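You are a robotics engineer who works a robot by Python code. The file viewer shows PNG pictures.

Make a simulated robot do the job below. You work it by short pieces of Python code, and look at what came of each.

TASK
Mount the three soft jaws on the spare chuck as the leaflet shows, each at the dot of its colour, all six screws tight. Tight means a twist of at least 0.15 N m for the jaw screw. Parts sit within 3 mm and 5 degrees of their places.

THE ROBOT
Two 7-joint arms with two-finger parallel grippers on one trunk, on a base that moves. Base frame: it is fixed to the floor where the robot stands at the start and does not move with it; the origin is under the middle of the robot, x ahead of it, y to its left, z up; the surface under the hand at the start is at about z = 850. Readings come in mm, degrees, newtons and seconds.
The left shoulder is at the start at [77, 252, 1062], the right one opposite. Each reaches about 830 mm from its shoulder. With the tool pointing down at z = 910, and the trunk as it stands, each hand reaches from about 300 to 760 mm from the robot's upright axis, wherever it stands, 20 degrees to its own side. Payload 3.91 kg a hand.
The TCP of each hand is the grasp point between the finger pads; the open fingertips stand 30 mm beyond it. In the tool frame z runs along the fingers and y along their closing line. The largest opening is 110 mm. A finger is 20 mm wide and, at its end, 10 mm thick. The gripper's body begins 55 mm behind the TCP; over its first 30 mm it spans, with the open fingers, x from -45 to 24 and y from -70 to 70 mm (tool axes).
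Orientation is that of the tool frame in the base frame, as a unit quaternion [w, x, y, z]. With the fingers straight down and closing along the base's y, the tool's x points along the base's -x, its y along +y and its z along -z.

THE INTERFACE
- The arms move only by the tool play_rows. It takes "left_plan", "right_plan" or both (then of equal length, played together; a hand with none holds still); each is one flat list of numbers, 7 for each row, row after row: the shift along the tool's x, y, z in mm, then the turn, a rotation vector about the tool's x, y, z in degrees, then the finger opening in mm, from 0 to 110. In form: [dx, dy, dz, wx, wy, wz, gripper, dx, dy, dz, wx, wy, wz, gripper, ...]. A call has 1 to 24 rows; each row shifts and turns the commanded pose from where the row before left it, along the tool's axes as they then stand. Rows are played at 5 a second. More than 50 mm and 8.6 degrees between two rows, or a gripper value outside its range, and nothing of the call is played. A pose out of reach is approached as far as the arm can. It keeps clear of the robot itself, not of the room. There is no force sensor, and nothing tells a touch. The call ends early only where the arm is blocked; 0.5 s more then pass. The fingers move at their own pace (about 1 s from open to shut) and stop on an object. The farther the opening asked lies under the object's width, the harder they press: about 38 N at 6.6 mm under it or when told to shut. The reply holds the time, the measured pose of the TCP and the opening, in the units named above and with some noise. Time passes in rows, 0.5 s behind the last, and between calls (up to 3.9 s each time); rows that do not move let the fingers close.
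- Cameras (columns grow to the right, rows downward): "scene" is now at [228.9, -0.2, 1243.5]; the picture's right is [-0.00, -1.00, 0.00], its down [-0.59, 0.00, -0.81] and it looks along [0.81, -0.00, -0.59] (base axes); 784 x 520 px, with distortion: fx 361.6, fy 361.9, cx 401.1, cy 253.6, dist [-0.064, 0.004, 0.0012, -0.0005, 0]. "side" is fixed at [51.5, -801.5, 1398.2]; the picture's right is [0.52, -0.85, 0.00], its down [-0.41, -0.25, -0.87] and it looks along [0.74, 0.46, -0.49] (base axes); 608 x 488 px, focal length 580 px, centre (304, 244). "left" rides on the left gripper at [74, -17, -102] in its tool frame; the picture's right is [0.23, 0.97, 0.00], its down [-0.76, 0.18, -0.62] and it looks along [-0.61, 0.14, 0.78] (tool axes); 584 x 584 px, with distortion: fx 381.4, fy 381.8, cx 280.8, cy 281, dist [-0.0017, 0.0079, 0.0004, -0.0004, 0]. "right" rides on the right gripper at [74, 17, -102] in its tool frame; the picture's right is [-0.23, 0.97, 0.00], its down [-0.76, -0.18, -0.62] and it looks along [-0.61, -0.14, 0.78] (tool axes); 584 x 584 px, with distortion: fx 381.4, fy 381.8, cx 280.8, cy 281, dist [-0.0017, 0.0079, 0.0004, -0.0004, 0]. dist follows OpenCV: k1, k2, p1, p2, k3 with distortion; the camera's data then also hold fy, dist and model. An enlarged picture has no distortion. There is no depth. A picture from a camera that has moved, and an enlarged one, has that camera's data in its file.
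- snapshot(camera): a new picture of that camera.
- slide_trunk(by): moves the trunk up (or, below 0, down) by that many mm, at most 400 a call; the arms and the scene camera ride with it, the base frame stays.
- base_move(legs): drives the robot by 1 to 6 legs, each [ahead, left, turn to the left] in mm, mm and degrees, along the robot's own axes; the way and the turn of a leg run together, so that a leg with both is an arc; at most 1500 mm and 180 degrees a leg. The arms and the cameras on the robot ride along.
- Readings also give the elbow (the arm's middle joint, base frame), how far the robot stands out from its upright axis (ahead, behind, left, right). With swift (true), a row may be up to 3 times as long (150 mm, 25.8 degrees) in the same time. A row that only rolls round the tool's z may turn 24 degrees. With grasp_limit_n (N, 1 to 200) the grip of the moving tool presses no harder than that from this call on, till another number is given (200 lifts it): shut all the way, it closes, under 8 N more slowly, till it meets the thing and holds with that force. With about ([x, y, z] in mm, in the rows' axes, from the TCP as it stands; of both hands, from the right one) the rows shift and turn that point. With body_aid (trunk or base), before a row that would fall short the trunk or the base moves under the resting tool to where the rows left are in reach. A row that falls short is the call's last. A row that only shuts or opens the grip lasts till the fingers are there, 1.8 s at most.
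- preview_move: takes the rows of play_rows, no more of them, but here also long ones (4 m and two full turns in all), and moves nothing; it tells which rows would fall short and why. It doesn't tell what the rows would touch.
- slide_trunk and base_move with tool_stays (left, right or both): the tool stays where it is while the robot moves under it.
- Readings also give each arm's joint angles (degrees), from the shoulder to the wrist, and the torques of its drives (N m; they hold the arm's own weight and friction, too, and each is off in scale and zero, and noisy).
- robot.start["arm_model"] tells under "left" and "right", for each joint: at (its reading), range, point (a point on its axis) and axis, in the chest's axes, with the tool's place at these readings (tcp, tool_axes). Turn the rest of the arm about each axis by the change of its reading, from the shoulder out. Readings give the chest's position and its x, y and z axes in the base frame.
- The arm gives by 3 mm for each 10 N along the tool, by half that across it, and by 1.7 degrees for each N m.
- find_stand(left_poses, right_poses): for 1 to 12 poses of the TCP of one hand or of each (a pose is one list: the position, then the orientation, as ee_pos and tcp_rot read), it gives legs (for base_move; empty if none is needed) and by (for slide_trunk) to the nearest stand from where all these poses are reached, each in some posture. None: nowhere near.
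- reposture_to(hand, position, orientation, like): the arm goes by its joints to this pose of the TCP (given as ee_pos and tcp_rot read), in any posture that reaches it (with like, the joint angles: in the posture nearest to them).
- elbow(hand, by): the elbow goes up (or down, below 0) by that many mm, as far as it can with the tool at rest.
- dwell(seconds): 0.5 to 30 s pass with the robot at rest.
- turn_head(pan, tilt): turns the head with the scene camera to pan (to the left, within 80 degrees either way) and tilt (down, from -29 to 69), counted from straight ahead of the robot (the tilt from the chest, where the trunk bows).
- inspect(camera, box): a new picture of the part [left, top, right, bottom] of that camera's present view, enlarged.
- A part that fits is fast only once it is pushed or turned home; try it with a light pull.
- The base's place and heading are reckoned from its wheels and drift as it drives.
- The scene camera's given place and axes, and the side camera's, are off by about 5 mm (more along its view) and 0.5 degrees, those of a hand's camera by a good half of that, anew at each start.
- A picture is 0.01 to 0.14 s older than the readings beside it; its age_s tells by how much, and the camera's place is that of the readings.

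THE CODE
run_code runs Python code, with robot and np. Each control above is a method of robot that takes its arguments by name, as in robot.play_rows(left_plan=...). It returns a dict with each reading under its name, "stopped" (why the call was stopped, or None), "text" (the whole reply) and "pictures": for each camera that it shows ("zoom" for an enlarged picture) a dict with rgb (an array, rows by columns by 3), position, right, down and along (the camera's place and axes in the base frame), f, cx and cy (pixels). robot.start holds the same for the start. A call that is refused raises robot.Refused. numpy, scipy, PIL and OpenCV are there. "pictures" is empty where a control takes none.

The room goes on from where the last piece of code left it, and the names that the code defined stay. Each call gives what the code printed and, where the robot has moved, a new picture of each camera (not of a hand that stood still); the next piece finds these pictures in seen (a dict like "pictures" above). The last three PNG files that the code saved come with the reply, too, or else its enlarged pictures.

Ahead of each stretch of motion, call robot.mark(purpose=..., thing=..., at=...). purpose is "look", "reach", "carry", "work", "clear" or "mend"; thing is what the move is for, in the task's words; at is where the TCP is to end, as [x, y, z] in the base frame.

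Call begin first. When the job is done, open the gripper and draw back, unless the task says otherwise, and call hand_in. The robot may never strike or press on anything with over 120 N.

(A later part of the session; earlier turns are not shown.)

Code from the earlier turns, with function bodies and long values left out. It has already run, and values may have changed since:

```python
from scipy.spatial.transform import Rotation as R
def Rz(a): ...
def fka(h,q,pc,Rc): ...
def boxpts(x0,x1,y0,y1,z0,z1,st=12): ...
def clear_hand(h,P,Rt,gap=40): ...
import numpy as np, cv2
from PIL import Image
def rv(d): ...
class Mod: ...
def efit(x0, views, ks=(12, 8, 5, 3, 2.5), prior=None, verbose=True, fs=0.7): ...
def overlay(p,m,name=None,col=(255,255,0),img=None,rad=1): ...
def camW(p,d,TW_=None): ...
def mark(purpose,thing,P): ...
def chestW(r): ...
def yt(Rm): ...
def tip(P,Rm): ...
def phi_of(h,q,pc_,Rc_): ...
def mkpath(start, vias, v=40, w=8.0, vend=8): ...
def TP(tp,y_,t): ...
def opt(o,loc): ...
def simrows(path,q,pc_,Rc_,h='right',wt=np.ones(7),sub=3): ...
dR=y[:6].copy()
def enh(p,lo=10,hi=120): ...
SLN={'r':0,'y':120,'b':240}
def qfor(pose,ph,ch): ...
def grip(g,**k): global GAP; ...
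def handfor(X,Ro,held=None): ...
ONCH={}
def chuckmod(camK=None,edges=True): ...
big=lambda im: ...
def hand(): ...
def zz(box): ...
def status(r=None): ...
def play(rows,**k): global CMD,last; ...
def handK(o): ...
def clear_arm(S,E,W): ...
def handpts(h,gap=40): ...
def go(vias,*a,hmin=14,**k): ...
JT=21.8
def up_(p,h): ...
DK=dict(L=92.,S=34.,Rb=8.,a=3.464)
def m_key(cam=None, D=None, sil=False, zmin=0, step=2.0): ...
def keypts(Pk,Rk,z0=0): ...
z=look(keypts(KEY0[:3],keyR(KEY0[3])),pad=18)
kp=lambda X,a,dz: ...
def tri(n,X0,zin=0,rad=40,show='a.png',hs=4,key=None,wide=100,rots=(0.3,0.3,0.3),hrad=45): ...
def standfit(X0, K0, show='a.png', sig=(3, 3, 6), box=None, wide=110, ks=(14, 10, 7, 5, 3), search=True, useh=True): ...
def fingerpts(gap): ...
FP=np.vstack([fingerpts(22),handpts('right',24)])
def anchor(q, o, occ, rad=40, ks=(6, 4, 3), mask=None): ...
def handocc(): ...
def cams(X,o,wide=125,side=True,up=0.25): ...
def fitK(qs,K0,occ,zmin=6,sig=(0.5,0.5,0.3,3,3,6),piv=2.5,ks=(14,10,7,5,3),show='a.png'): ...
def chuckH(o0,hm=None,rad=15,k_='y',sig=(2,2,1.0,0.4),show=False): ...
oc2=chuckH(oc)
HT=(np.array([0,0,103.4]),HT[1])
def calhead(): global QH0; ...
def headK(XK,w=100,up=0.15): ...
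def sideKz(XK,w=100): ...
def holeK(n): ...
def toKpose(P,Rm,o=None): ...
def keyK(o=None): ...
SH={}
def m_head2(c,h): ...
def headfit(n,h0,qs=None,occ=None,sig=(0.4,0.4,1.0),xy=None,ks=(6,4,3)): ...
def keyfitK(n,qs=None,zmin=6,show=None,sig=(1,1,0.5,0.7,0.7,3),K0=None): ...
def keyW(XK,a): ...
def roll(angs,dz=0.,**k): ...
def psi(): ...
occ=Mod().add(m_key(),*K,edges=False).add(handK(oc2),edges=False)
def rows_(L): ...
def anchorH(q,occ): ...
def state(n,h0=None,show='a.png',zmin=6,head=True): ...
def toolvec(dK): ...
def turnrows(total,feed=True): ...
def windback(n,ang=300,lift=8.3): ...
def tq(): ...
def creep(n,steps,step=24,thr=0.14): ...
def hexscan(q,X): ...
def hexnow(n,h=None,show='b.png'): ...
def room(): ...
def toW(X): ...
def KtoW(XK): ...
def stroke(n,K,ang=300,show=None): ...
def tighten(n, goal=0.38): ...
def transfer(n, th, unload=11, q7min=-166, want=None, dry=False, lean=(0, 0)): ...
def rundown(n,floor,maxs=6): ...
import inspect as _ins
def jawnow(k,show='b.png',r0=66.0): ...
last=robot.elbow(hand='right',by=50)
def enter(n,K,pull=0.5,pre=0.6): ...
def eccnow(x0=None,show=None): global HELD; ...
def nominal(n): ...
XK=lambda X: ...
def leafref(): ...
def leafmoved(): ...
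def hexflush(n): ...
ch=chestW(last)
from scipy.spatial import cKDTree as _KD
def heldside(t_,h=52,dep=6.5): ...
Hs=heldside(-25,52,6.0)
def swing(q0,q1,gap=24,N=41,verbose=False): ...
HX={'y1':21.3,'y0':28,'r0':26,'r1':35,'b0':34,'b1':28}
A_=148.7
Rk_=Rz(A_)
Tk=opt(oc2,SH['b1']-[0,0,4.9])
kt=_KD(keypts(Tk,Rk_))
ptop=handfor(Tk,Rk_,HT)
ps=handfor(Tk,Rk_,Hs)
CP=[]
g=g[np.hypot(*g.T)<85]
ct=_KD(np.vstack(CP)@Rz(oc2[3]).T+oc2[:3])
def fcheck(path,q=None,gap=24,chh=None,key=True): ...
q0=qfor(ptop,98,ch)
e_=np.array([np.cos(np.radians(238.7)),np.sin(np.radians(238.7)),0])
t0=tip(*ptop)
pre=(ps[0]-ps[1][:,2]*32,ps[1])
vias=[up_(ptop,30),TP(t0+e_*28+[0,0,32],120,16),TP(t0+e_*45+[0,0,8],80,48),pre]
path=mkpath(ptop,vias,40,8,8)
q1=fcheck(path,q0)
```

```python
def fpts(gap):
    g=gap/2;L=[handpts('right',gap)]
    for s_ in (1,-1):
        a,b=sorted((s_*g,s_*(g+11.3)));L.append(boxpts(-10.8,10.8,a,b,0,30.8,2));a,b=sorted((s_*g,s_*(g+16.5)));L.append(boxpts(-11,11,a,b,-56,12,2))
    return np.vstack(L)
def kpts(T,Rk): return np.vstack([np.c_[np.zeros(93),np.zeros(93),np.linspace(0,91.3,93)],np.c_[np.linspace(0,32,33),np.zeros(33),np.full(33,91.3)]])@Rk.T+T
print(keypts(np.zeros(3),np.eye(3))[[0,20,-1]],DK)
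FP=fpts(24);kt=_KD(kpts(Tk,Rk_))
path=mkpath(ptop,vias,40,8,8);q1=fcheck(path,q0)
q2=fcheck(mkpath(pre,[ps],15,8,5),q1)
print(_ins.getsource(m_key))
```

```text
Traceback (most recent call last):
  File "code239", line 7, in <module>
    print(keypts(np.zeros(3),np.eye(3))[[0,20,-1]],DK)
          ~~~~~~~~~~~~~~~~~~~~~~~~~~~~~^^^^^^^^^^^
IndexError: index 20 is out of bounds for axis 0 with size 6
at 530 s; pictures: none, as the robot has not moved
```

```python
print(keypts(np.zeros(3),np.eye(3)),DK)
FP=fpts(24);kt=_KD(kpts(Tk,Rk_))
path=mkpath(ptop,vias,40,8,8);q1=fcheck(path,q0)
q2=fcheck(mkpath(pre,[ps],15,8,5),q1)
```

```text
[[ 0.  0.  0.]
 [ 0.  0. 94.]
 [36.  0. 94.]
 [-4.  0. 94.]
 [ 0.  4.  0.]
 [ 0. -4.  0.]] {'L': 91.26, 'S': 32.1, 'Rb': 9.4, 'a': 3.28}
[ 575.  446. 1033.] [149.   0.   0.] [93, 42, -79, 87, 84, -96, -43] phi 98 arm 112 hand 28 key 12 chuck 82 err 0.0
[ 575.  446. 1049.] [146.   1.  -0.] [94, 42, -77, 88, 86, -97, -41] phi 99 arm 127 hand 36 key 16 chuck 97 err 0.0
[ 572.  441. 1050.] [139.   5.  -1.] [93, 45, -76, 91, 87, -94, -34] phi 100 arm 132 hand 43 key 14 chuck 97 err 0.0
[ 567.  434. 1051.] [132.   9.  -1.] [91, 48, -74, 95, 88, -91, -26] phi 100 arm 141 hand 51 key 14 chuck 97 err 0.0
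[ 563.  427. 1051.] [126.  13.  -1.] [90, 52, -73, 99, 88, -87, -19] phi 100 arm 151 hand 62 key 15 chuck 97 err 0.0
[ 560.  422. 1051.] [119.  17.  -0.] [88, 55, -71, 103, 88, -83, -12] phi 100 arm 152 hand 74 key 17 chuck 96 err 0.0
[ 558.  419. 1049.] [113.  22.  -2.] [86, 59, -71, 109, 85, -77, -4] phi 100 arm 148 hand 89 key 19 chuck 94 err 0.0
[ 556.  416. 1047.] [107.  27.  -3.] [83, 62, -70, 114, 81, -71, 4] phi 99 arm 146 hand 104 key 21 chuck 90 err 0.0
[ 554.  413. 1043.] [100.  32.  -3.] [80, 66, -70, 119, 74, -65, 13] phi 97 arm 145 hand 119 key 23 chuck 85 err 0.0
[ 553.  411. 1038.] [94. 37. -3.] [77, 68, -70, 123, 66, -60, 23] phi 96 arm 142 hand 132 key 26 chuck 80 err 0.0
[ 552.  409. 1033.] [88. 42. -2.] [74, 70, -70, 127, 56, -56, 35] phi 95 arm 134 hand 140 key 30 chuck 74 err 0.0
[ 551.  408. 1028.] [82. 46. -1.] [70, 71, -70, 130, 44, -54, 47] phi 94 arm 125 hand 123 key 33 chuck 69 err 0.0
[ 552.  409. 1024.] [76. 51. -0.] [65, 70, -69, 133, 31, -57, 59] phi 94 arm 115 hand 108 key 35 chuck 64 err 0.0
[ 555.  413. 1019.] [70. 56. -1.] [61, 67, -69, 134, 17, -61, 69] phi 95 arm 103 hand 96 key 32 chuck 58 err 0.0
[ 558.  419. 1014.] [64. 61. -1.] [58, 64, -69, 133, 7, -66, 76] phi 97 arm 93 hand 86 key 27 chuck 53 err 0.0
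[ 561.  424. 1010.] [61. 63. -0.] [56, 61, -70, 132, 0, -70, 80] phi 99 arm 87 hand 80 key 24 chuck 50 err 0.0
[ 563.  426. 1008.] [59. 65.  0.] [55, 59, -70, 131, -3, -72, 82] phi 100 arm 84 hand 77 key 22 chuck 48 err 0.0
[ 566.  431. 1006.] [59. 65.  0.] [55, 59, -70, 130, -3, -71, 82] phi 100 arm 85 hand 78 key 17 chuck 45 err 0.0
[ 571.  440. 1001.] [59. 65.  0.] [55, 58, -70, 128, -3, -70, 81] phi 100 arm 87 hand 81 key 12 chuck 37 err 0.0
[575. 447. 997.] [59. 65.  0.] [56, 57, -70, 126, -3, -69, 81] phi 100 arm 89 hand 83 key 12 chuck 30 err 0.0
[578. 451. 995.] [59. 65.  0.] [56, 57, -70, 125, -3, -68, 81] phi 100 arm 90 hand 85 key 12 chuck 25 err 0.0
at 530 s; pictures: none, as the robot has not moved
```

```python
B=A_-psi();print(B);r_=B-11.5
mark('carry','hex key',hand()[0]+[0,0,1])
n_=int(np.ceil(r_/23.9));rows_([(-3.8,-8.5),(-5.7,-3.0)]+[(0,-r_/n_)]*n_)
K,y=state('b1',zmin=0);status()
X,im=hexflush('b1');Image.fromarray(im).save('b.png')
```

```text
192.54639339760539
key vs commanded [-0.77  2.27  0.78  0.77  0.46  0.94] | tip - head [-1.35  2.46  4.72] lean [ 0.28 -1.27]
b1 r 76.95 lat -0.34  proud 0.42 sd [0.05 0.06 0.06]
   tip - head [-1.4   2.38  4.55] anchor [ 0.06  0.03 -0.05] q7 -44 torque7 -0.11 gap 5.2 psi 148.7 t 532.7
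t 532.7 tip [ 575.8  446.8 1030.9] ytr [148.7  -0.1   0.5] gap 5.2 q [94, 42, -80, 87, 85, -96, -44] phi 97 clr 109/25 read-cmd [ 1.8 -2.9 -2.5] [-0.1 -0.   0.6] 
b1 r 76.94 lat -0.34  proud 0.43 sd [0.05 0.06 0.06]
b1 [-38.76 -66.46  22.23] 0.6913059651579943 0.09302831 24.27472860176576 0.17862469
at 533 s; pictures: scene, right, side, a.png, b.png
```

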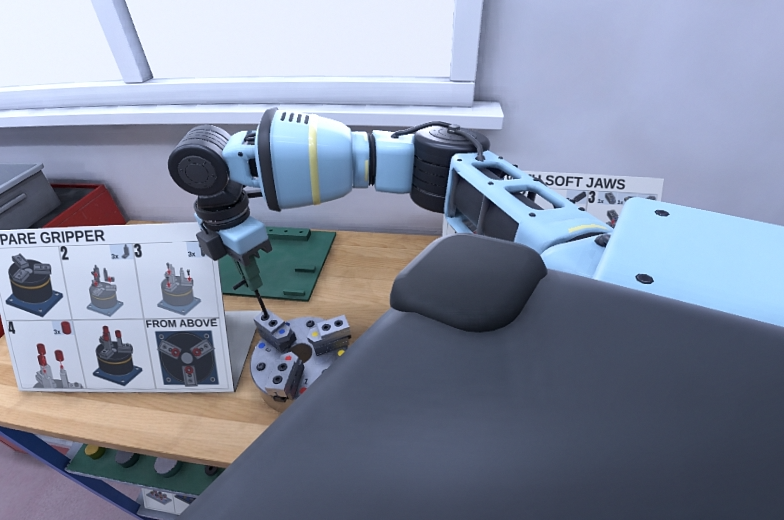

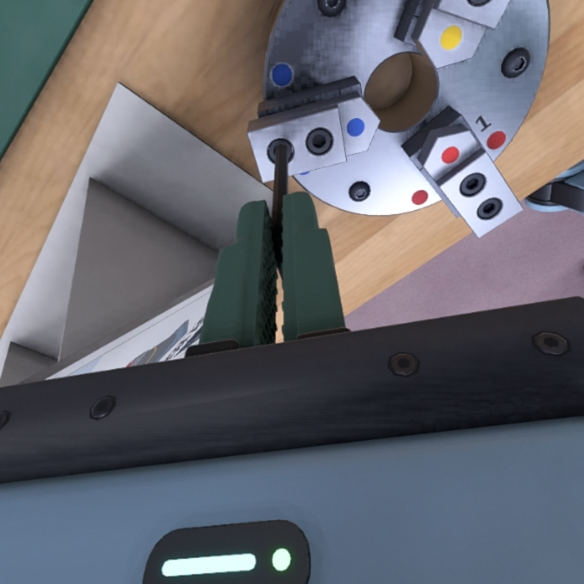

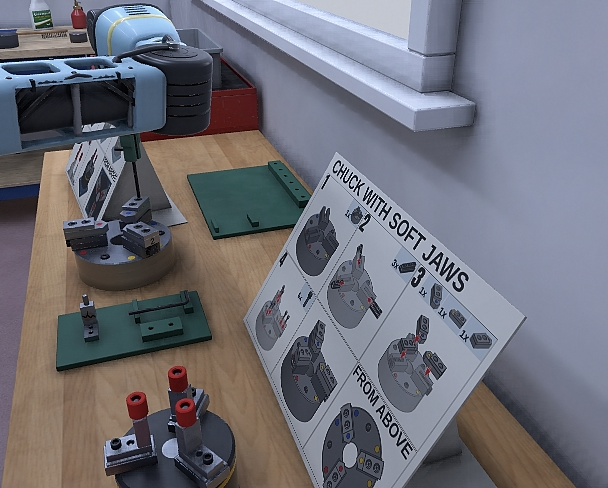

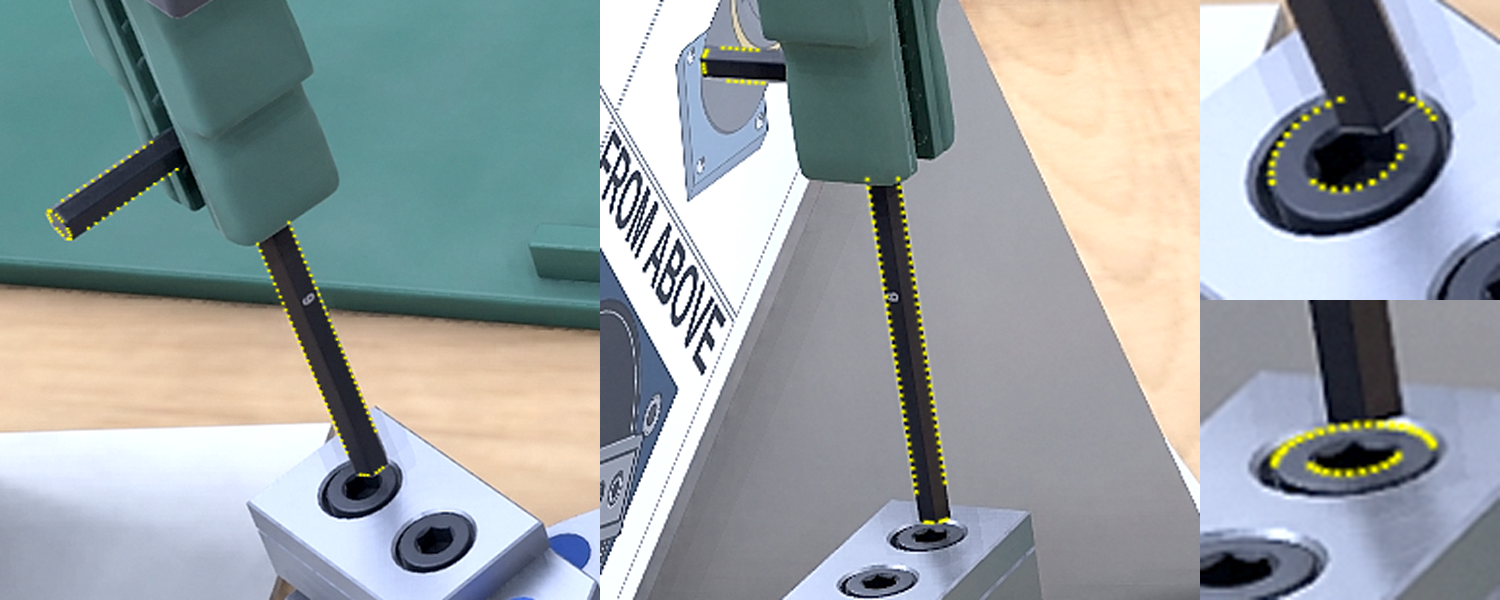

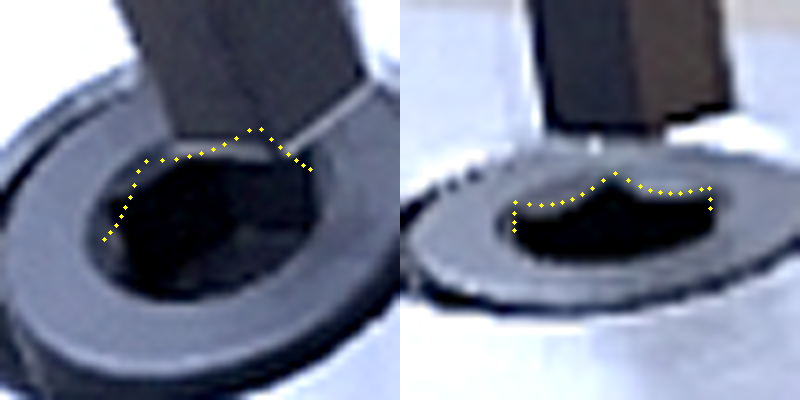

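```python
ECC=np.array([0,0.4,0.]);SH['b1'][2]=22.08
mark('carry','hex key',hand()[0]-[0,0,10])
ok=play(enter('b1',K,pull=0,pre=0.4));K,y=state('b1',head=False);status()
```

```text
key vs commanded [-0.35 -0.72  0.9   0.05  0.71  2.14] | tip - head [-0.14 -0.38 -4.39] lean [ 0.53 -0.55]
   tip - head [-0.14 -0.38 -4.39] anchor [-0.03  0.06 -0.01] q7 -43 torque7 -0.03 gap 5.2 psi 148.7 t 533.5
t 533.5 tip [ 574.1  448.8 1020.9] ytr [148.7  -0.1   0.5] gap 5.2 q [93, 41, -80, 87, 84, -95, -43] phi 97 clr 101/21 read-cmd [-0.1 -2.  -2.1] [ 0.1 -0.2  0.5]
at 534 s; pictures: scene, right, side, a.png
```

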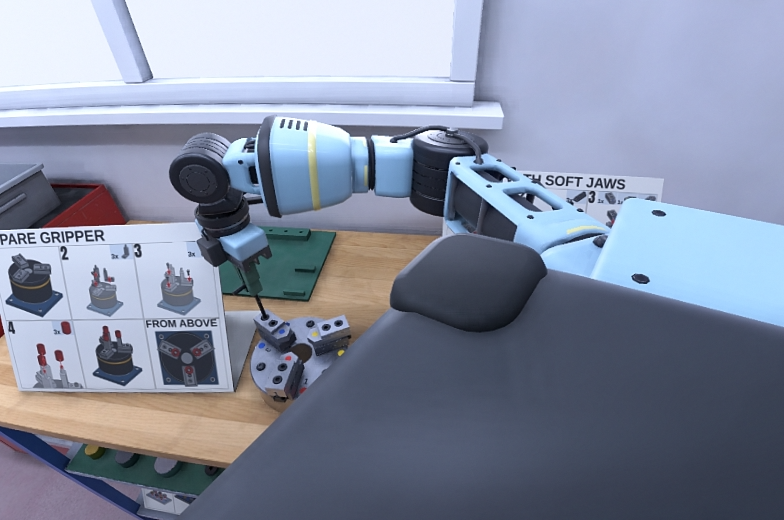

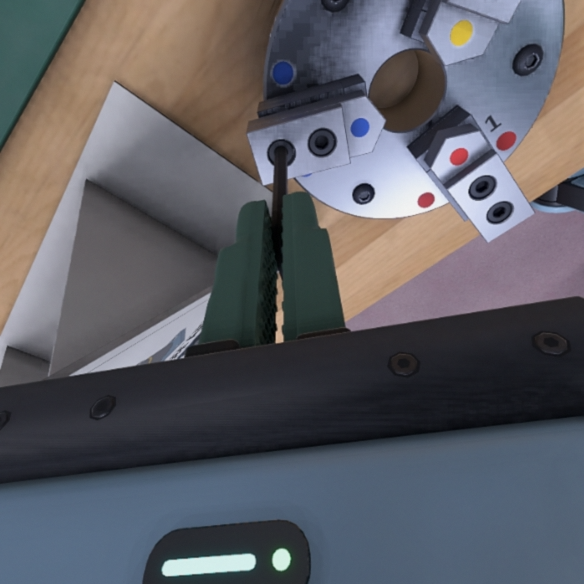

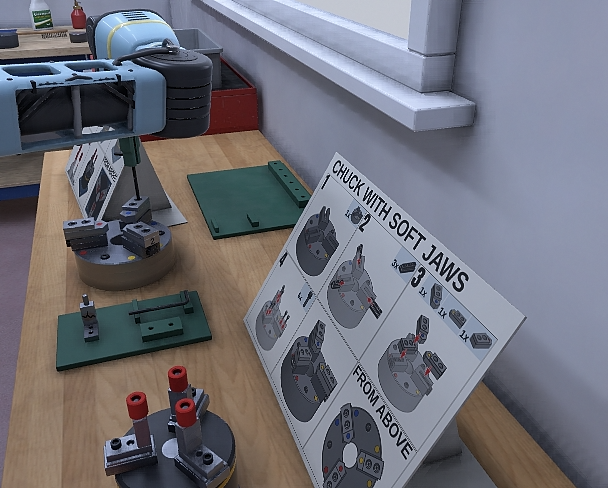

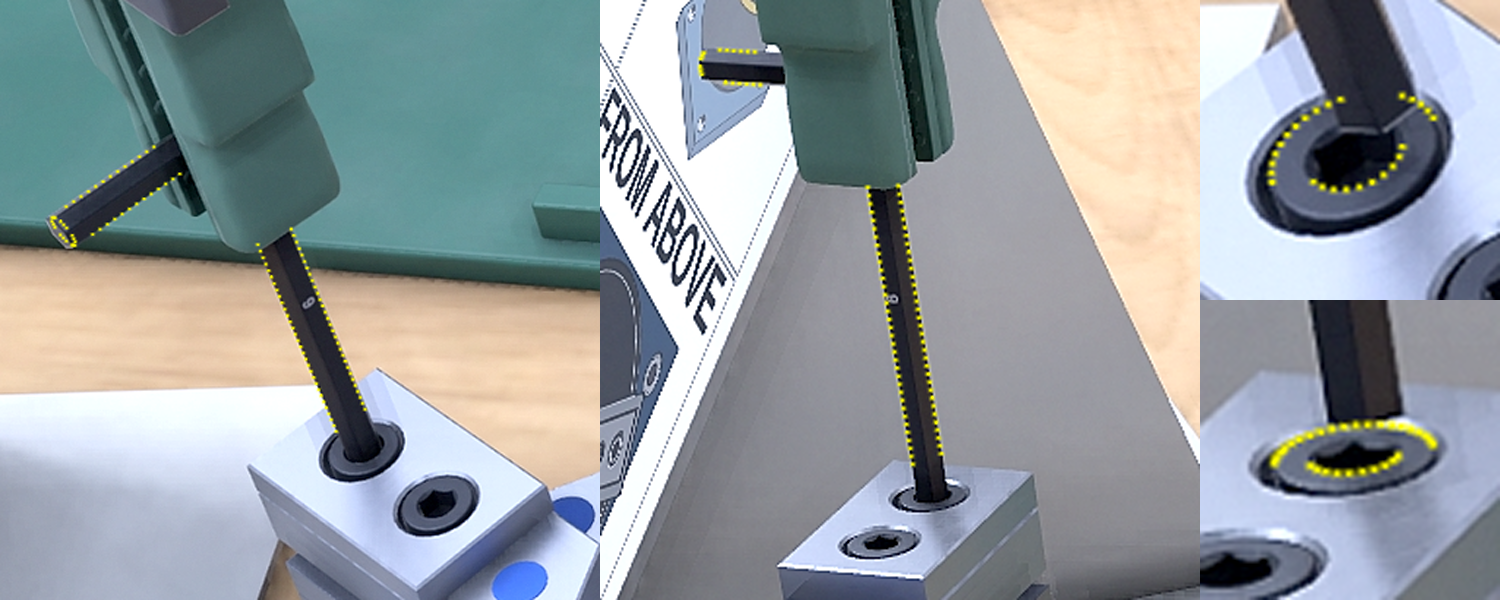

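```python
KST=K
mark('clear','hex key',hand()[0])
grip(22)
def standK(K0,n='b1',show='a.png',sig=(0.4,0.4,0.4,3,3,6)):
    occ=handK(oc2);t=anchorH(headK([0,0,0],130,0.0),Mod().add(m_key(),*K0,edges=False).add(occ,edges=False));H=holeK(n)
    q=headK(H,120,0.3);q['position']=q['position']+t
    return fitK([q,sideKz(H+[0,0,25],125)],K0,occ,sig=sig,show=show)
KST=standK(KST);print(KST[0]-SH['b1'])
```

```text
gap 22.4
n [105, 78] rms 0.58
key moved [ 0.01  0.11  0.03  1.36  2.89 -1.53] tip [-38.98 -66.63  17.72] lean [ 2.32 -3.19] short arm -31.5
[-0.21 -0.16 -4.36]
at 534 s; pictures: scene, right, side, a.png
```

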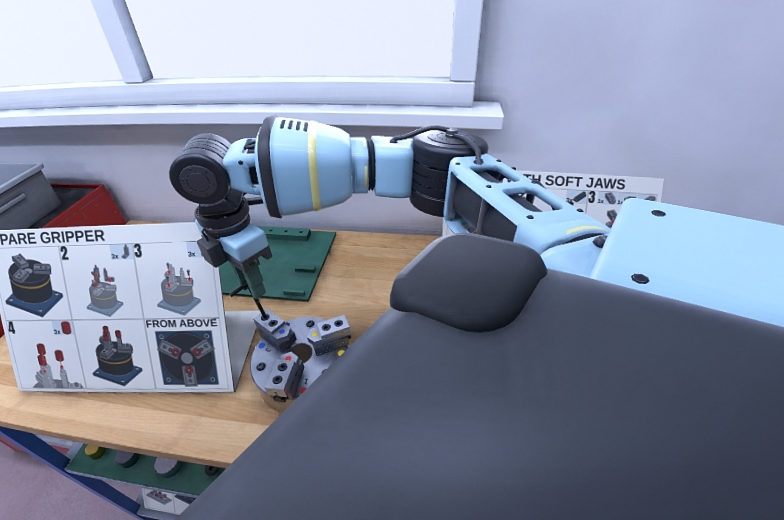

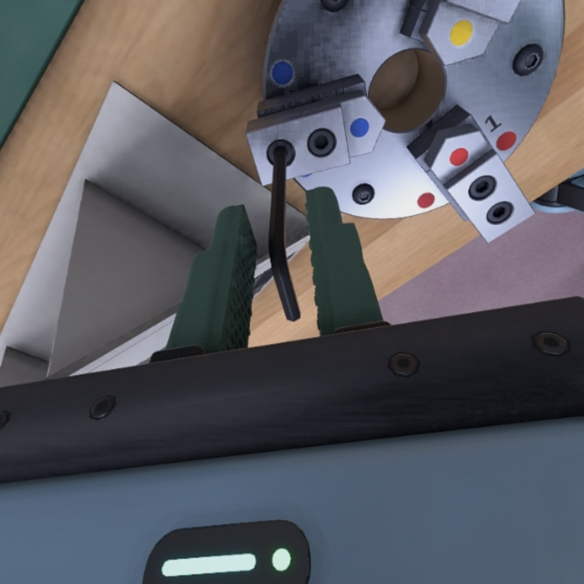

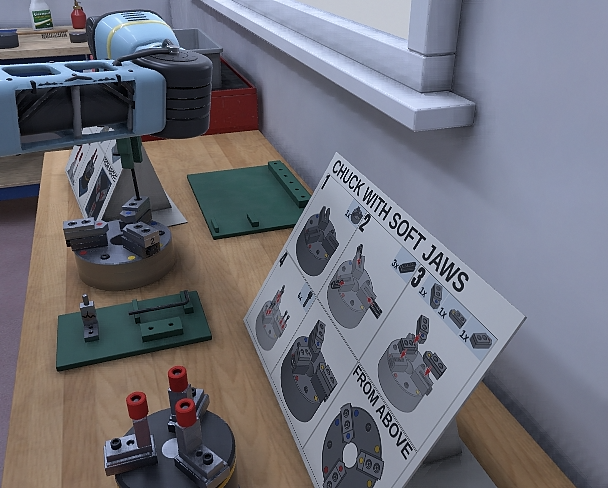

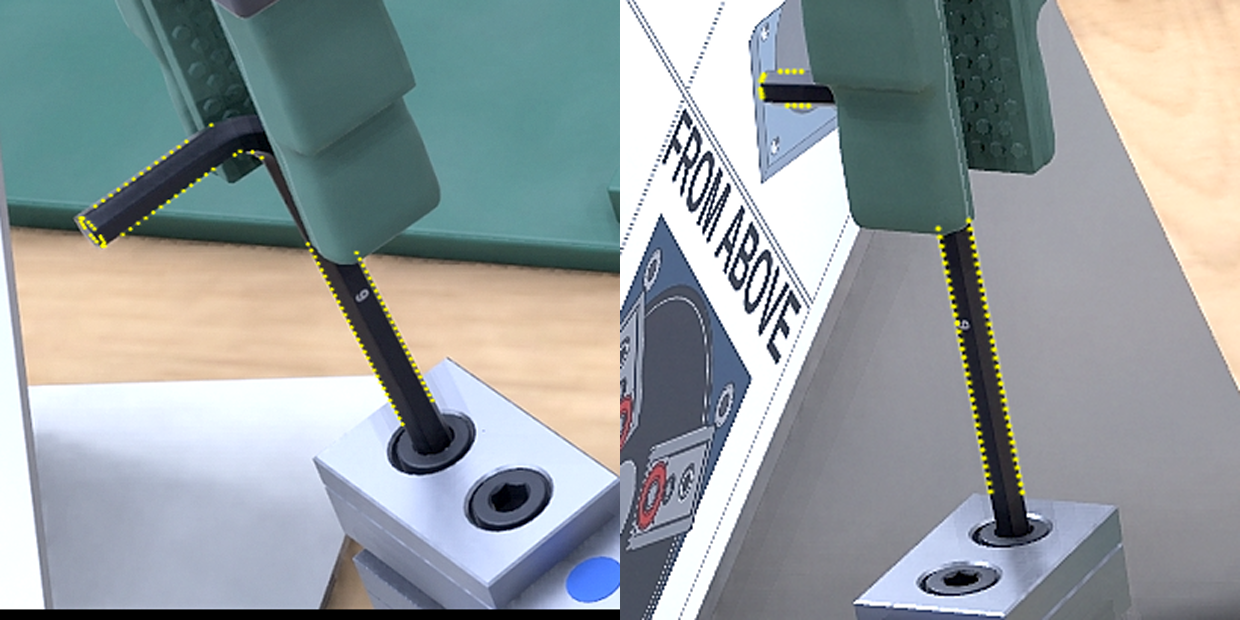

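```python
K2=standK(KST,show=None);print(K2[0]-SH['b1']);KST=K2
def KtoWpose(K): return KtoW(K[0]),Rz(oc2[3])@K[1]
state.off=np.array([-1.3,0.6,-1.5])
Tk,Rk_=KtoWpose(KST);kt=_KD(kpts(Tk,Rk_));ps=handfor(Tk,Rk_,Hs);print(Tk,np.round(yt(ps[1]),1),tip(*ps))
pre=(ps[0]-ps[1][:,2]*30,ps[1]);t0=tip(*hand());FP=fpts(22)
vias=[up_(hand(),30),TP(t0+e_*28+[0,0,32],120,16),TP(t0+e_*45+[0,0,8],80,48),pre]
path=mkpath(hand(),vias,40,8,8);ch=chestW(last);q1=fcheck(path,gap=22)
q2=fcheck(mkpath(pre,[ps],15,8,5),q1)
```

```text
n [105, 82] rms 0.50
key moved [-0.12  0.12 -0.08 -0.11  0.32 -1.81] tip [-39.11 -66.51  17.65] lean [ 2.65 -3.27] short arm -33.3
[-0.34 -0.03 -4.43]
[573.82 447.03 947.38] [57.5 63.8 -4. ] [574.42 454.4  996.59]
[ 574.  449. 1035.] [149.  -0.   1.] [94, 41, -79, 86, 85, -96, -44] phi 97 arm 112 hand 26 key 10 chuck 84 err 0.0
[ 574.  448. 1051.] [146.   1.   0.] [95, 42, -78, 87, 86, -97, -41] phi 98 arm 127 hand 35 key 16 chuck 100 err 0.0
[ 571.  444. 1052.] [139.   5.  -1.] [94, 45, -76, 90, 88, -94, -34] phi 99 arm 133 hand 42 key 15 chuck 100 err 0.0
[ 567.  436. 1053.] [132.   9.  -1.] [92, 48, -75, 94, 88, -91, -27] phi 100 arm 141 hand 50 key 15 chuck 99 err 0.0
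[ 562.  429. 1053.] [126.  13.  -1.] [90, 51, -73, 98, 89, -87, -19] phi 100 arm 151 hand 61 key 17 chuck 99 err 0.0
[ 559.  424. 1053.] [119.  17.  -0.] [89, 55, -72, 102, 88, -83, -12] phi 100 arm 154 hand 72 key 19 chuck 98 err 0.0
[ 557.  421. 1052.] [113.  22.  -2.] [87, 59, -71, 108, 85, -77, -4] phi 99 arm 150 hand 87 key 22 chuck 96 err 0.0
[ 555.  418. 1049.] [107.  27.  -3.] [84, 62, -71, 113, 81, -71, 4] phi 98 arm 148 hand 102 key 24 chuck 92 err 0.0
[ 554.  415. 1045.] [100.  32.  -3.] [81, 65, -71, 118, 75, -65, 13] phi 97 arm 146 hand 117 key 27 chuck 87 err 0.0
[ 552.  413. 1040.] [94. 37. -3.] [78, 68, -71, 123, 67, -60, 23] phi 96 arm 144 hand 131 key 30 chuck 82 err 0.0
[ 551.  411. 1035.] [88. 42. -2.] [75, 69, -71, 127, 56, -56, 35] phi 95 arm 136 hand 139 key 33 chuck 77 err 0.0
[ 551.  410. 1030.] [82. 46. -1.] [71, 70, -70, 130, 45, -55, 47] phi 94 arm 128 hand 126 key 36 chuck 71 err 0.0
[ 551.  411. 1026.] [76. 51. -1.] [67, 69, -70, 133, 31, -58, 59] phi 94 arm 119 hand 112 key 36 chuck 66 err 0.0
[ 553.  417. 1021.] [69. 55. -3.] [63, 65, -71, 134, 18, -64, 68] phi 96 arm 108 hand 100 key 33 chuck 60 err 0.0
[ 556.  424. 1015.] [64. 59. -4.] [61, 61, -71, 133, 8, -71, 74] phi 98 arm 101 hand 93 key 27 chuck 55 err 0.0
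[ 558.  429. 1012.] [60. 62. -4.] [59, 58, -72, 131, 2, -75, 77] phi 100 arm 99 hand 88 key 22 chuck 51 err 0.0
[ 559.  432. 1010.] [58. 64. -4.] [58, 56, -72, 131, -1, -77, 78] phi 101 arm 98 hand 86 key 20 chuck 48 err 0.0
[ 562.  437. 1007.] [58. 64. -4.] [59, 56, -72, 129, -1, -76, 78] phi 101 arm 99 hand 87 key 15 chuck 43 err 0.0
[ 567.  444. 1003.] [58. 64. -4.] [59, 55, -72, 127, -1, -75, 78] phi 101 arm 100 hand 89 key 11 chuck 34 err 0.0
[572. 450. 999.] [58. 64. -4.] [59, 55, -72, 125, -1, -74, 78] phi 101 arm 102 hand 91 key 11 chuck 27 err 0.0
[574. 454. 997.] [58. 64. -4.] [59, 54, -72, 124, -1, -73, 78] phi 101 arm 103 hand 93 key 11 chuck 22 err 0.0
at 534 s; pictures: 1606_zoom.png, 1607_zoom.png, 1608_zoom.png
```

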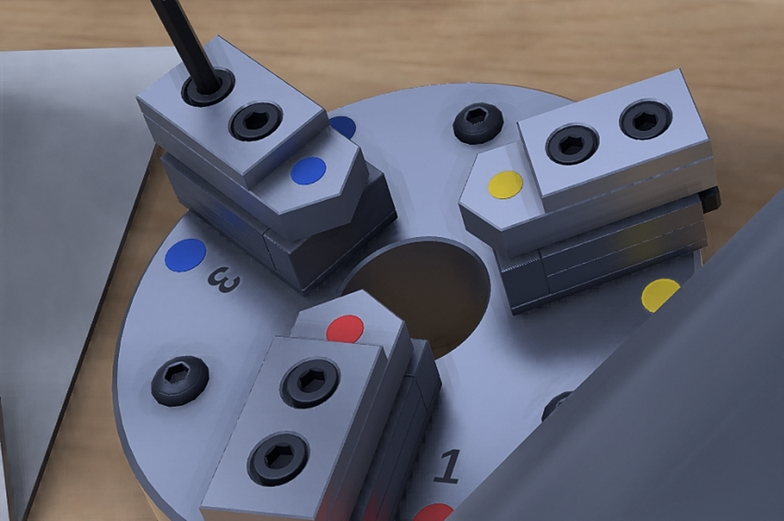

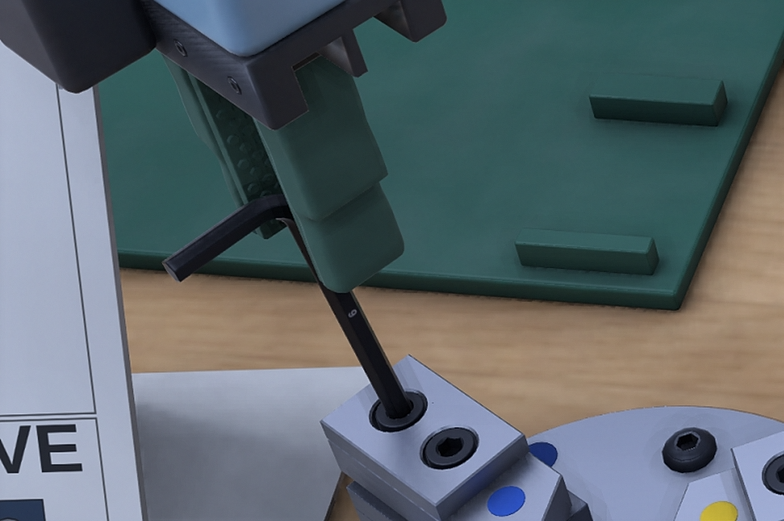

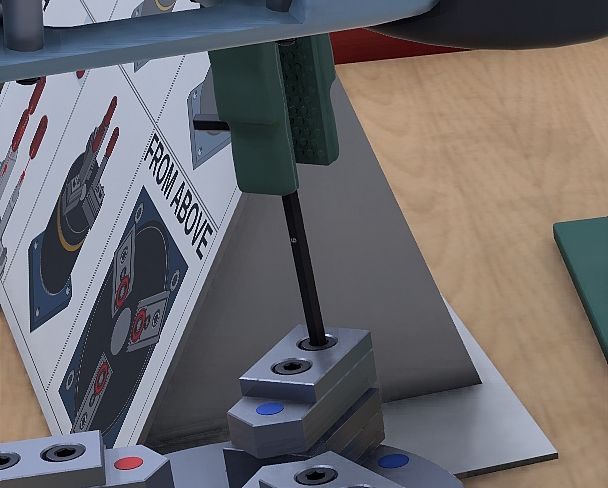

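```python
mark('reach','hex key',pre[0])
go(vias,gap=26,gat=0.2)
KST=standK(KST);print(KST[0]-SH['b1'])
```

```text
plan: rows 17 margin 10 arm 98 hand 26 lowest 973 tip 59 err -0.0 q end [58, 56, -72, 131, -1, -77, 78] phi 101
t 538.4 tip [ 559.2  432.2 1009.8] ytr [57.5 63.8 -4. ] gap 26.3 q [59, 57, -73, 131, -2, -77, 79] phi 100 clr 98/86 read-cmd [-0.3 -3.7 -3.2] [0.2 0.  0.4] 
n [96, 20] rms 0.64
key moved [-0.14  0.13 -0.   -1.27  0.33 -0.06] tip [-39.29 -66.42  17.65] lean [ 3.62 -2.39] short arm -33.4
[-0.52  0.05 -4.43]
at 538 s; pictures: scene, right, side, a.png
```

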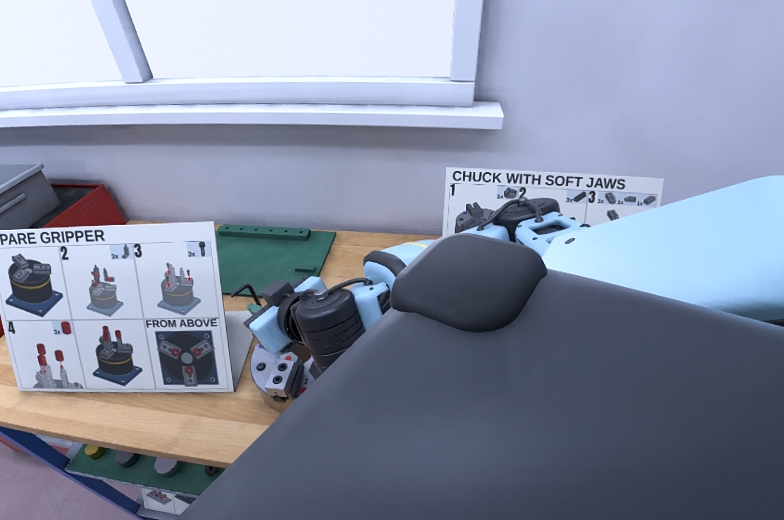

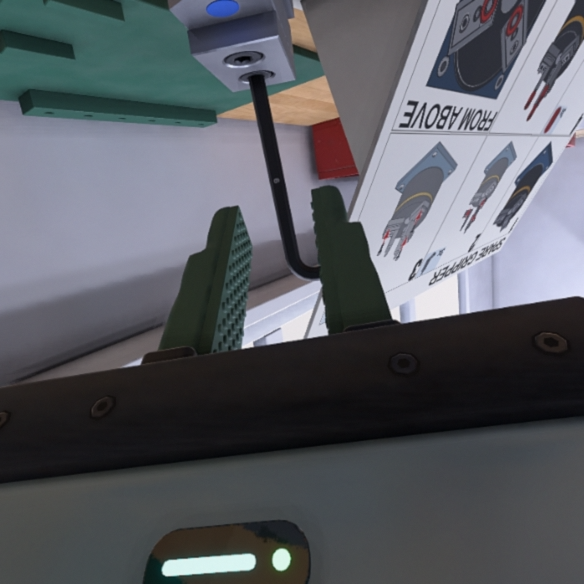

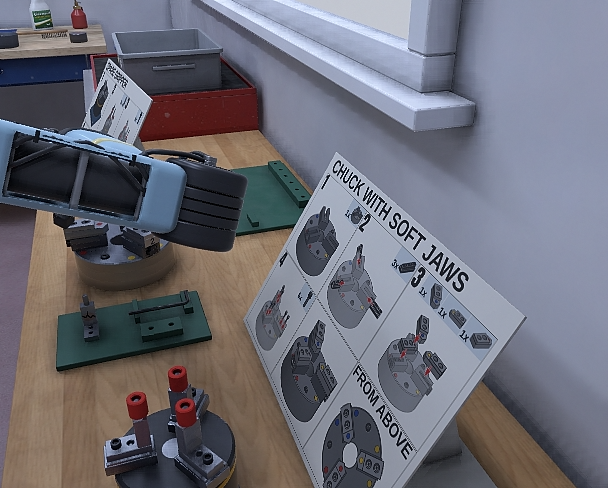

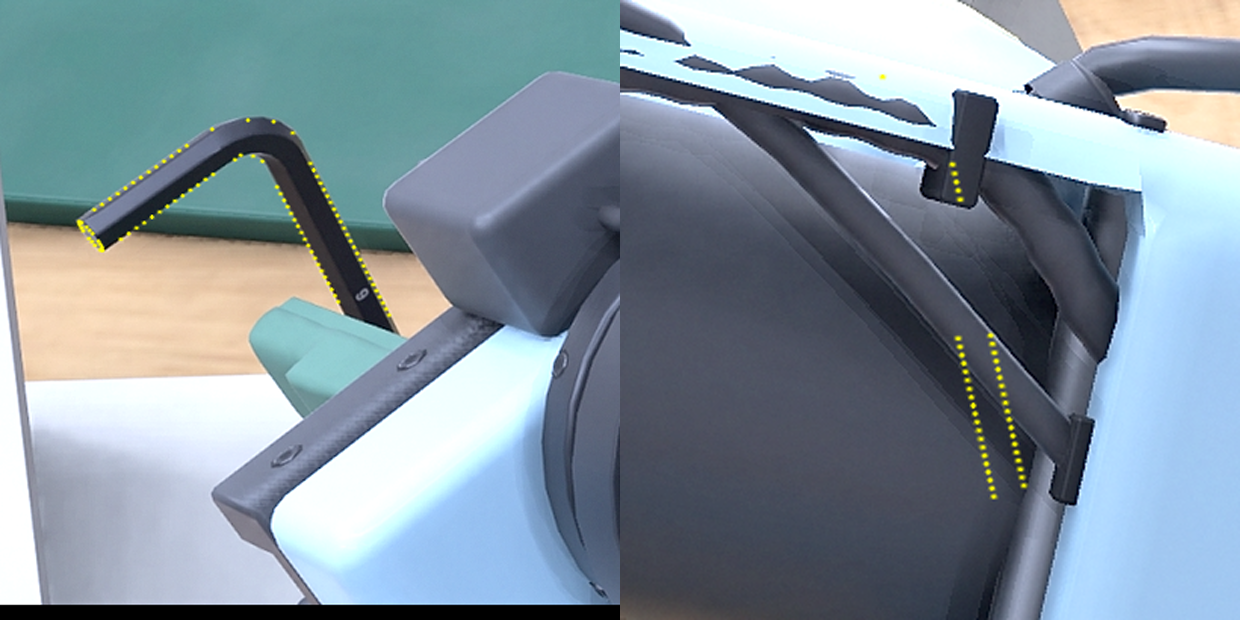

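```python
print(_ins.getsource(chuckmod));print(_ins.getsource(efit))
def toKcam(q,o=None):
    o=oc2 if o is None else o;q=dict(q);A=Rz(o[3]).T;q['position']=A@(q['position']-o[:3])
    for k_ in ('right','down','along'): q[k_]=A@q[k_]
    return q
z=zz([130,0,430,300]);qr=toKcam(camW(z,dR,z['TW']));occ=handK(oc2)
Image.fromarray(big(overlay(qr,Mod().add(chuckmod(qr['position'])).add(m_key((qr['position']-KST[0])@KST[1],zmin=6),*KST).add(occ,edges=False),img=enh(qr,3,170),rad=0.7))).save('a.png')
```

```text
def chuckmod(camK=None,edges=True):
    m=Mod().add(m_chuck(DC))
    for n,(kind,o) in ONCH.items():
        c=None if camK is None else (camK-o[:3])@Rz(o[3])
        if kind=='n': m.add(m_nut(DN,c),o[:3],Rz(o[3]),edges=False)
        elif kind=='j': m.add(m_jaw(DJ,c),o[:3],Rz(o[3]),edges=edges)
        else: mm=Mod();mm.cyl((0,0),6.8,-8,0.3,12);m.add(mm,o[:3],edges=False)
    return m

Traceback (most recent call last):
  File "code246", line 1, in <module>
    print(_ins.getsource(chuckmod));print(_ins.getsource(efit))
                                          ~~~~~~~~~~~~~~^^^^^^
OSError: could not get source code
at 538 s; pictures: none, as the robot has not moved
```

```python
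def toKcam(q,o=None):
    o=oc2 if o is None else o;q=dict(q);A=Rz(o[3]).T;q['position']=A@(q['position']-o[:3])
    for k_ in ('right','down','along'): q[k_]=A@q[k_]
    return q
ONCH['jr'][1][:2]=Rz(0)[:2,:2]@[66.67,-0.27];ONCH['jy'][1][:2]=Rz(120)[:2,:2]@[66.14,0.38];ONCH['jb'][1][:2]=Rz(240)[:2,:2]@[65.8,0.14]
for n in SH: ONCH['s'+n][1][:3]=[*SH[n][:2],22.0]
z=zz([130,0,430,300]);qr=toKcam(camW(z,dR,z['TW']));occ=handK(oc2)
Image.fromarray(big(overlay(qr,Mod().add(chuckmod(qr['position'])).add(m_key((qr['position']-KST[0])@KST[1],zmin=6),*KST).add(occ,edges=False),img=enh(qr,3,170),rad=0.7))).save('a.png')
```

```text
at 538 s; pictures: a.png
```

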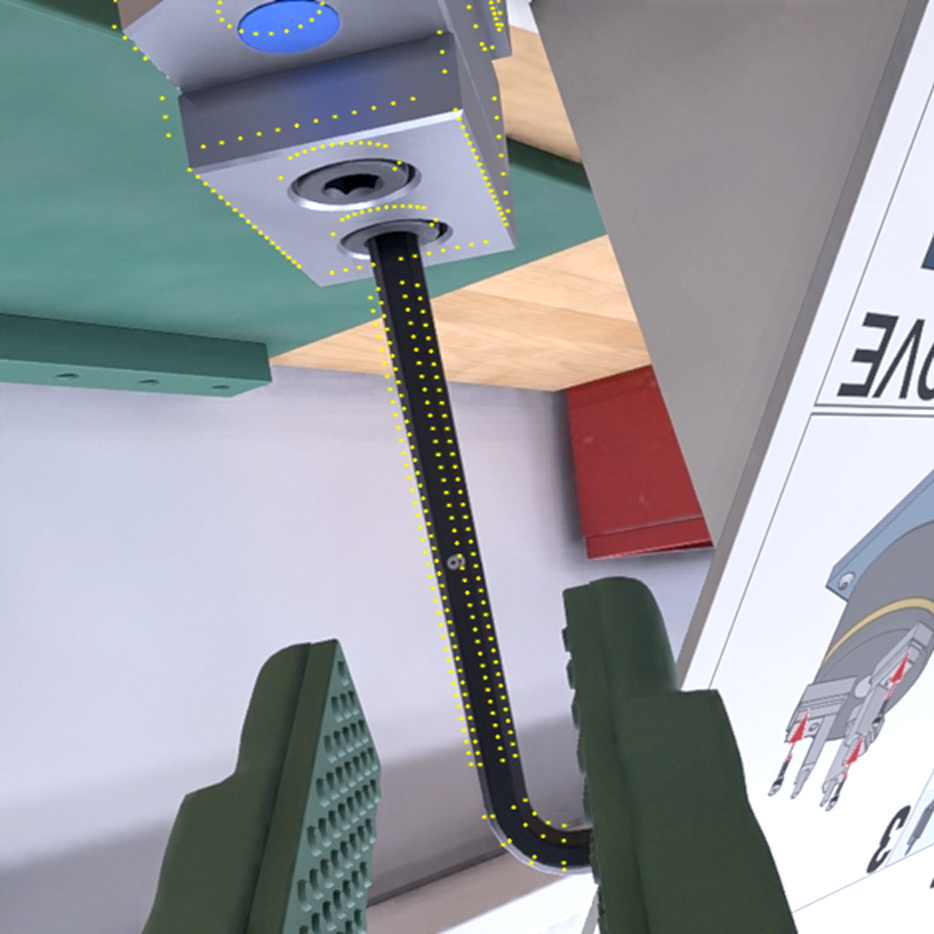

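```python
tH=anchorH(headK([0,0,0],130,0.0),Mod().add(m_key(),*KST,edges=False).add(occ,edges=False));print(tH)
qh=headK(holeK('b1'),120,0.3);qh['position']=qh['position']+np.array([0,0.3,-0.1])
Pk=np.r_[SH['b1'][:2],17.5];Rk0=KST[1];c0=Pk+2.5*Rk0[:,2];cm=chuckmod(qr['position'])
m1=m_key((qr['position']-Pk)@Rk0,zmin=6,sil=True);m2=m_key((qh['position']-Pk)@Rk0,zmin=30,sil=True)
def psK(y): Rp=rv(y[3:6])@Rk0;return c0+np.r_[y[6:8],0]-2.5*Rp[:,2],Rp
def v1(y):
    q=dict(qr);q['position']=qr['position']+y[:3];return q,Mod().add(cm).add(m1,*psK(y)).add(occ,y[:3],edges=False)
def v2(y): return qh,Mod().add(m2,*psK(y)).add(occ,edges=False)
y0=np.r_[-1.3,0.6,-1.5,0,0,0,0,0]
y,sd=efit(y0,[v1,v2],ks=(16,12,8,5,4,3),prior=lambda y:(y-y0)/np.r_[2,2,2,1,1,3,0.15,0.15]);print(y,sd);KS2=psK(y);tt=y[:3]
print('lean',np.degrees(KS2[1][:2,2]),'short arm',np.degrees(np.arctan2(KS2[1][1,0],KS2[1][0,0])))
Image.fromarray(np.hstack([overlay(*v1(y),img=enh(qr,3,170),rad=0.7),np.pad(overlay(*v2(y),img=enh(qh,3,170),rad=0.7),((0,584-qh['rgb'].shape[0]),(0,0),(0,0)))])).save('a.png')
state.off=tt;Tk,Rk_=KtoWpose(KS2);ps=handfor(Tk,Rk_,Hs);P,Rm=hand();print('move in tool',(ps[0]-P)@Rm,np.degrees(R.from_matrix(Rm.T@ps[1]).as_rotvec()))
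```

```text
[-0.07  0.03  0.04]
n [219, 98] rms 0.50
[ 0.32  2.25 -1.06 -0.27 -0.33  0.2  -0.23  0.22] [0.07 0.08 0.04 0.07 0.06 0.25 0.05 0.06]
lean [ 3.3  -2.11] short arm -33.207754714468344
move in tool [ 0.75 -0.59 30.99] [-0.16 -1.33  0.03]
at 538 s; pictures: a.png
```

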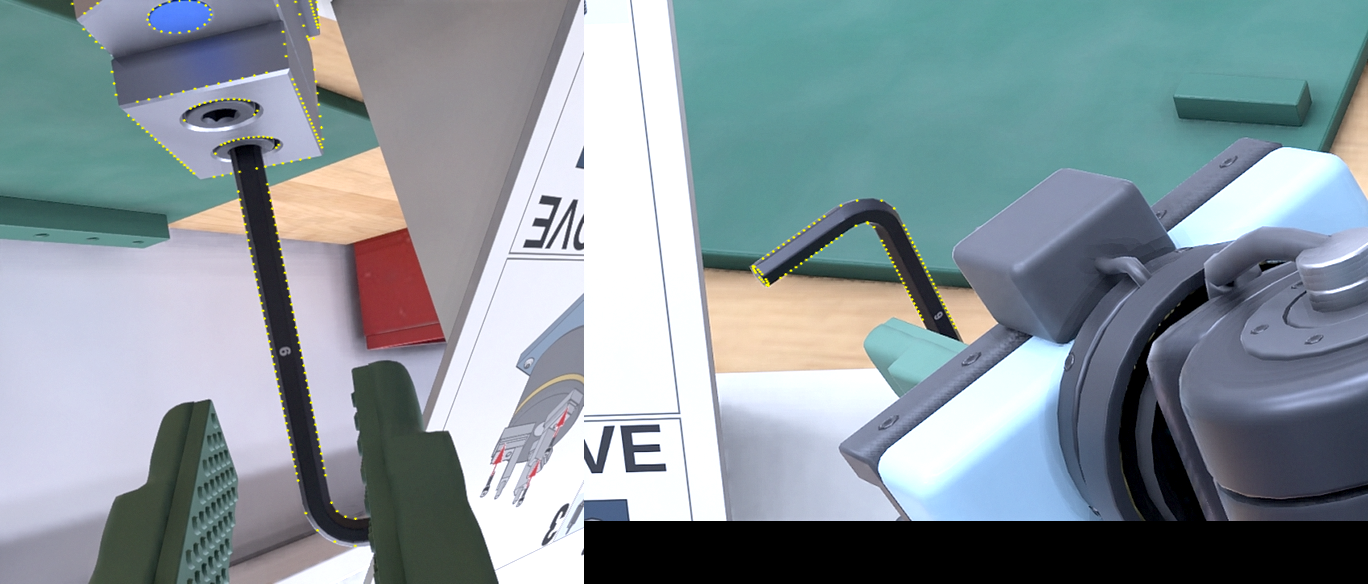

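```python
Tk,Rk_=KtoWpose((np.r_[SH['b1'][:2],17.3],Rz(-33.0)));ps=handfor(Tk,Rk_,Hs);P,Rm=hand();print('move in tool',(ps[0]-P)@Rm,np.degrees(R.from_matrix(Rm.T@ps[1]).as_rotvec()))
kt=_KD(kpts(*KtoWpose(KS2)));FP=fpts(26);ch=chestW(last)
q2=fcheck(mkpath(hand(),[ps],15,8,5),gap=26)
mark('reach','hex key',ps[0]);go([ps],v=15,vend=5)
z=zz([130,0,430,300]);qr=toKcam(camW(z,dR,z['TW']));occ=handK(oc2);qr['position']=qr['position']+state.off
Image.fromarray(big(overlay(qr,Mod().add(chuckmod(qr['position'])).add(m_key((qr['position']-KS2[0])@KS2[1],zmin=6,sil=True),*KS2).add(occ,state.off,edges=False),img=enh(qr,3,170),rad=0.7))).save('a.png')
```

```text
move in tool [ 0.99 -4.6  31.22] [-2.04 -1.29  3.47]
[ 563.  437. 1007.] [58. 64. -3.] [59, 57, -73, 129, -2, -76, 80] phi 100 arm 100 hand 86 key 17 chuck 42 err 0.0
[ 569.  444. 1002.] [58. 64. -2.] [59, 57, -73, 127, -2, -73, 81] phi 100 arm 99 hand 87 key 11 chuck 34 err 0.0
[575. 449. 999.] [58. 65. -1.] [58, 56, -72, 125, -3, -70, 82] phi 100 arm 98 hand 88 key 10 chuck 26 err 0.0
[578. 453. 996.] [58. 65. -0.] [58, 56, -72, 124, -3, -69, 83] phi 100 arm 97 hand 89 key 9 chuck 22 err 0.0
plan: rows 4 margin 14 arm 97 hand 86 lowest 958 tip 53 err -0.0 q end [58, 56, -72, 124, -3, -69, 83] phi 100
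t 539.7 tip [578.  453.3 996.1] ytr [57.9 65.  -0. ] gap 26.3 q [57, 56, -72, 125, -4, -69, 83] phi 100 clr 94/89 read-cmd [-2.1 -3.3 -2.4] [ 0.3 -0.1  0.4]
at 540 s; pictures: scene, right, side, a.png
```

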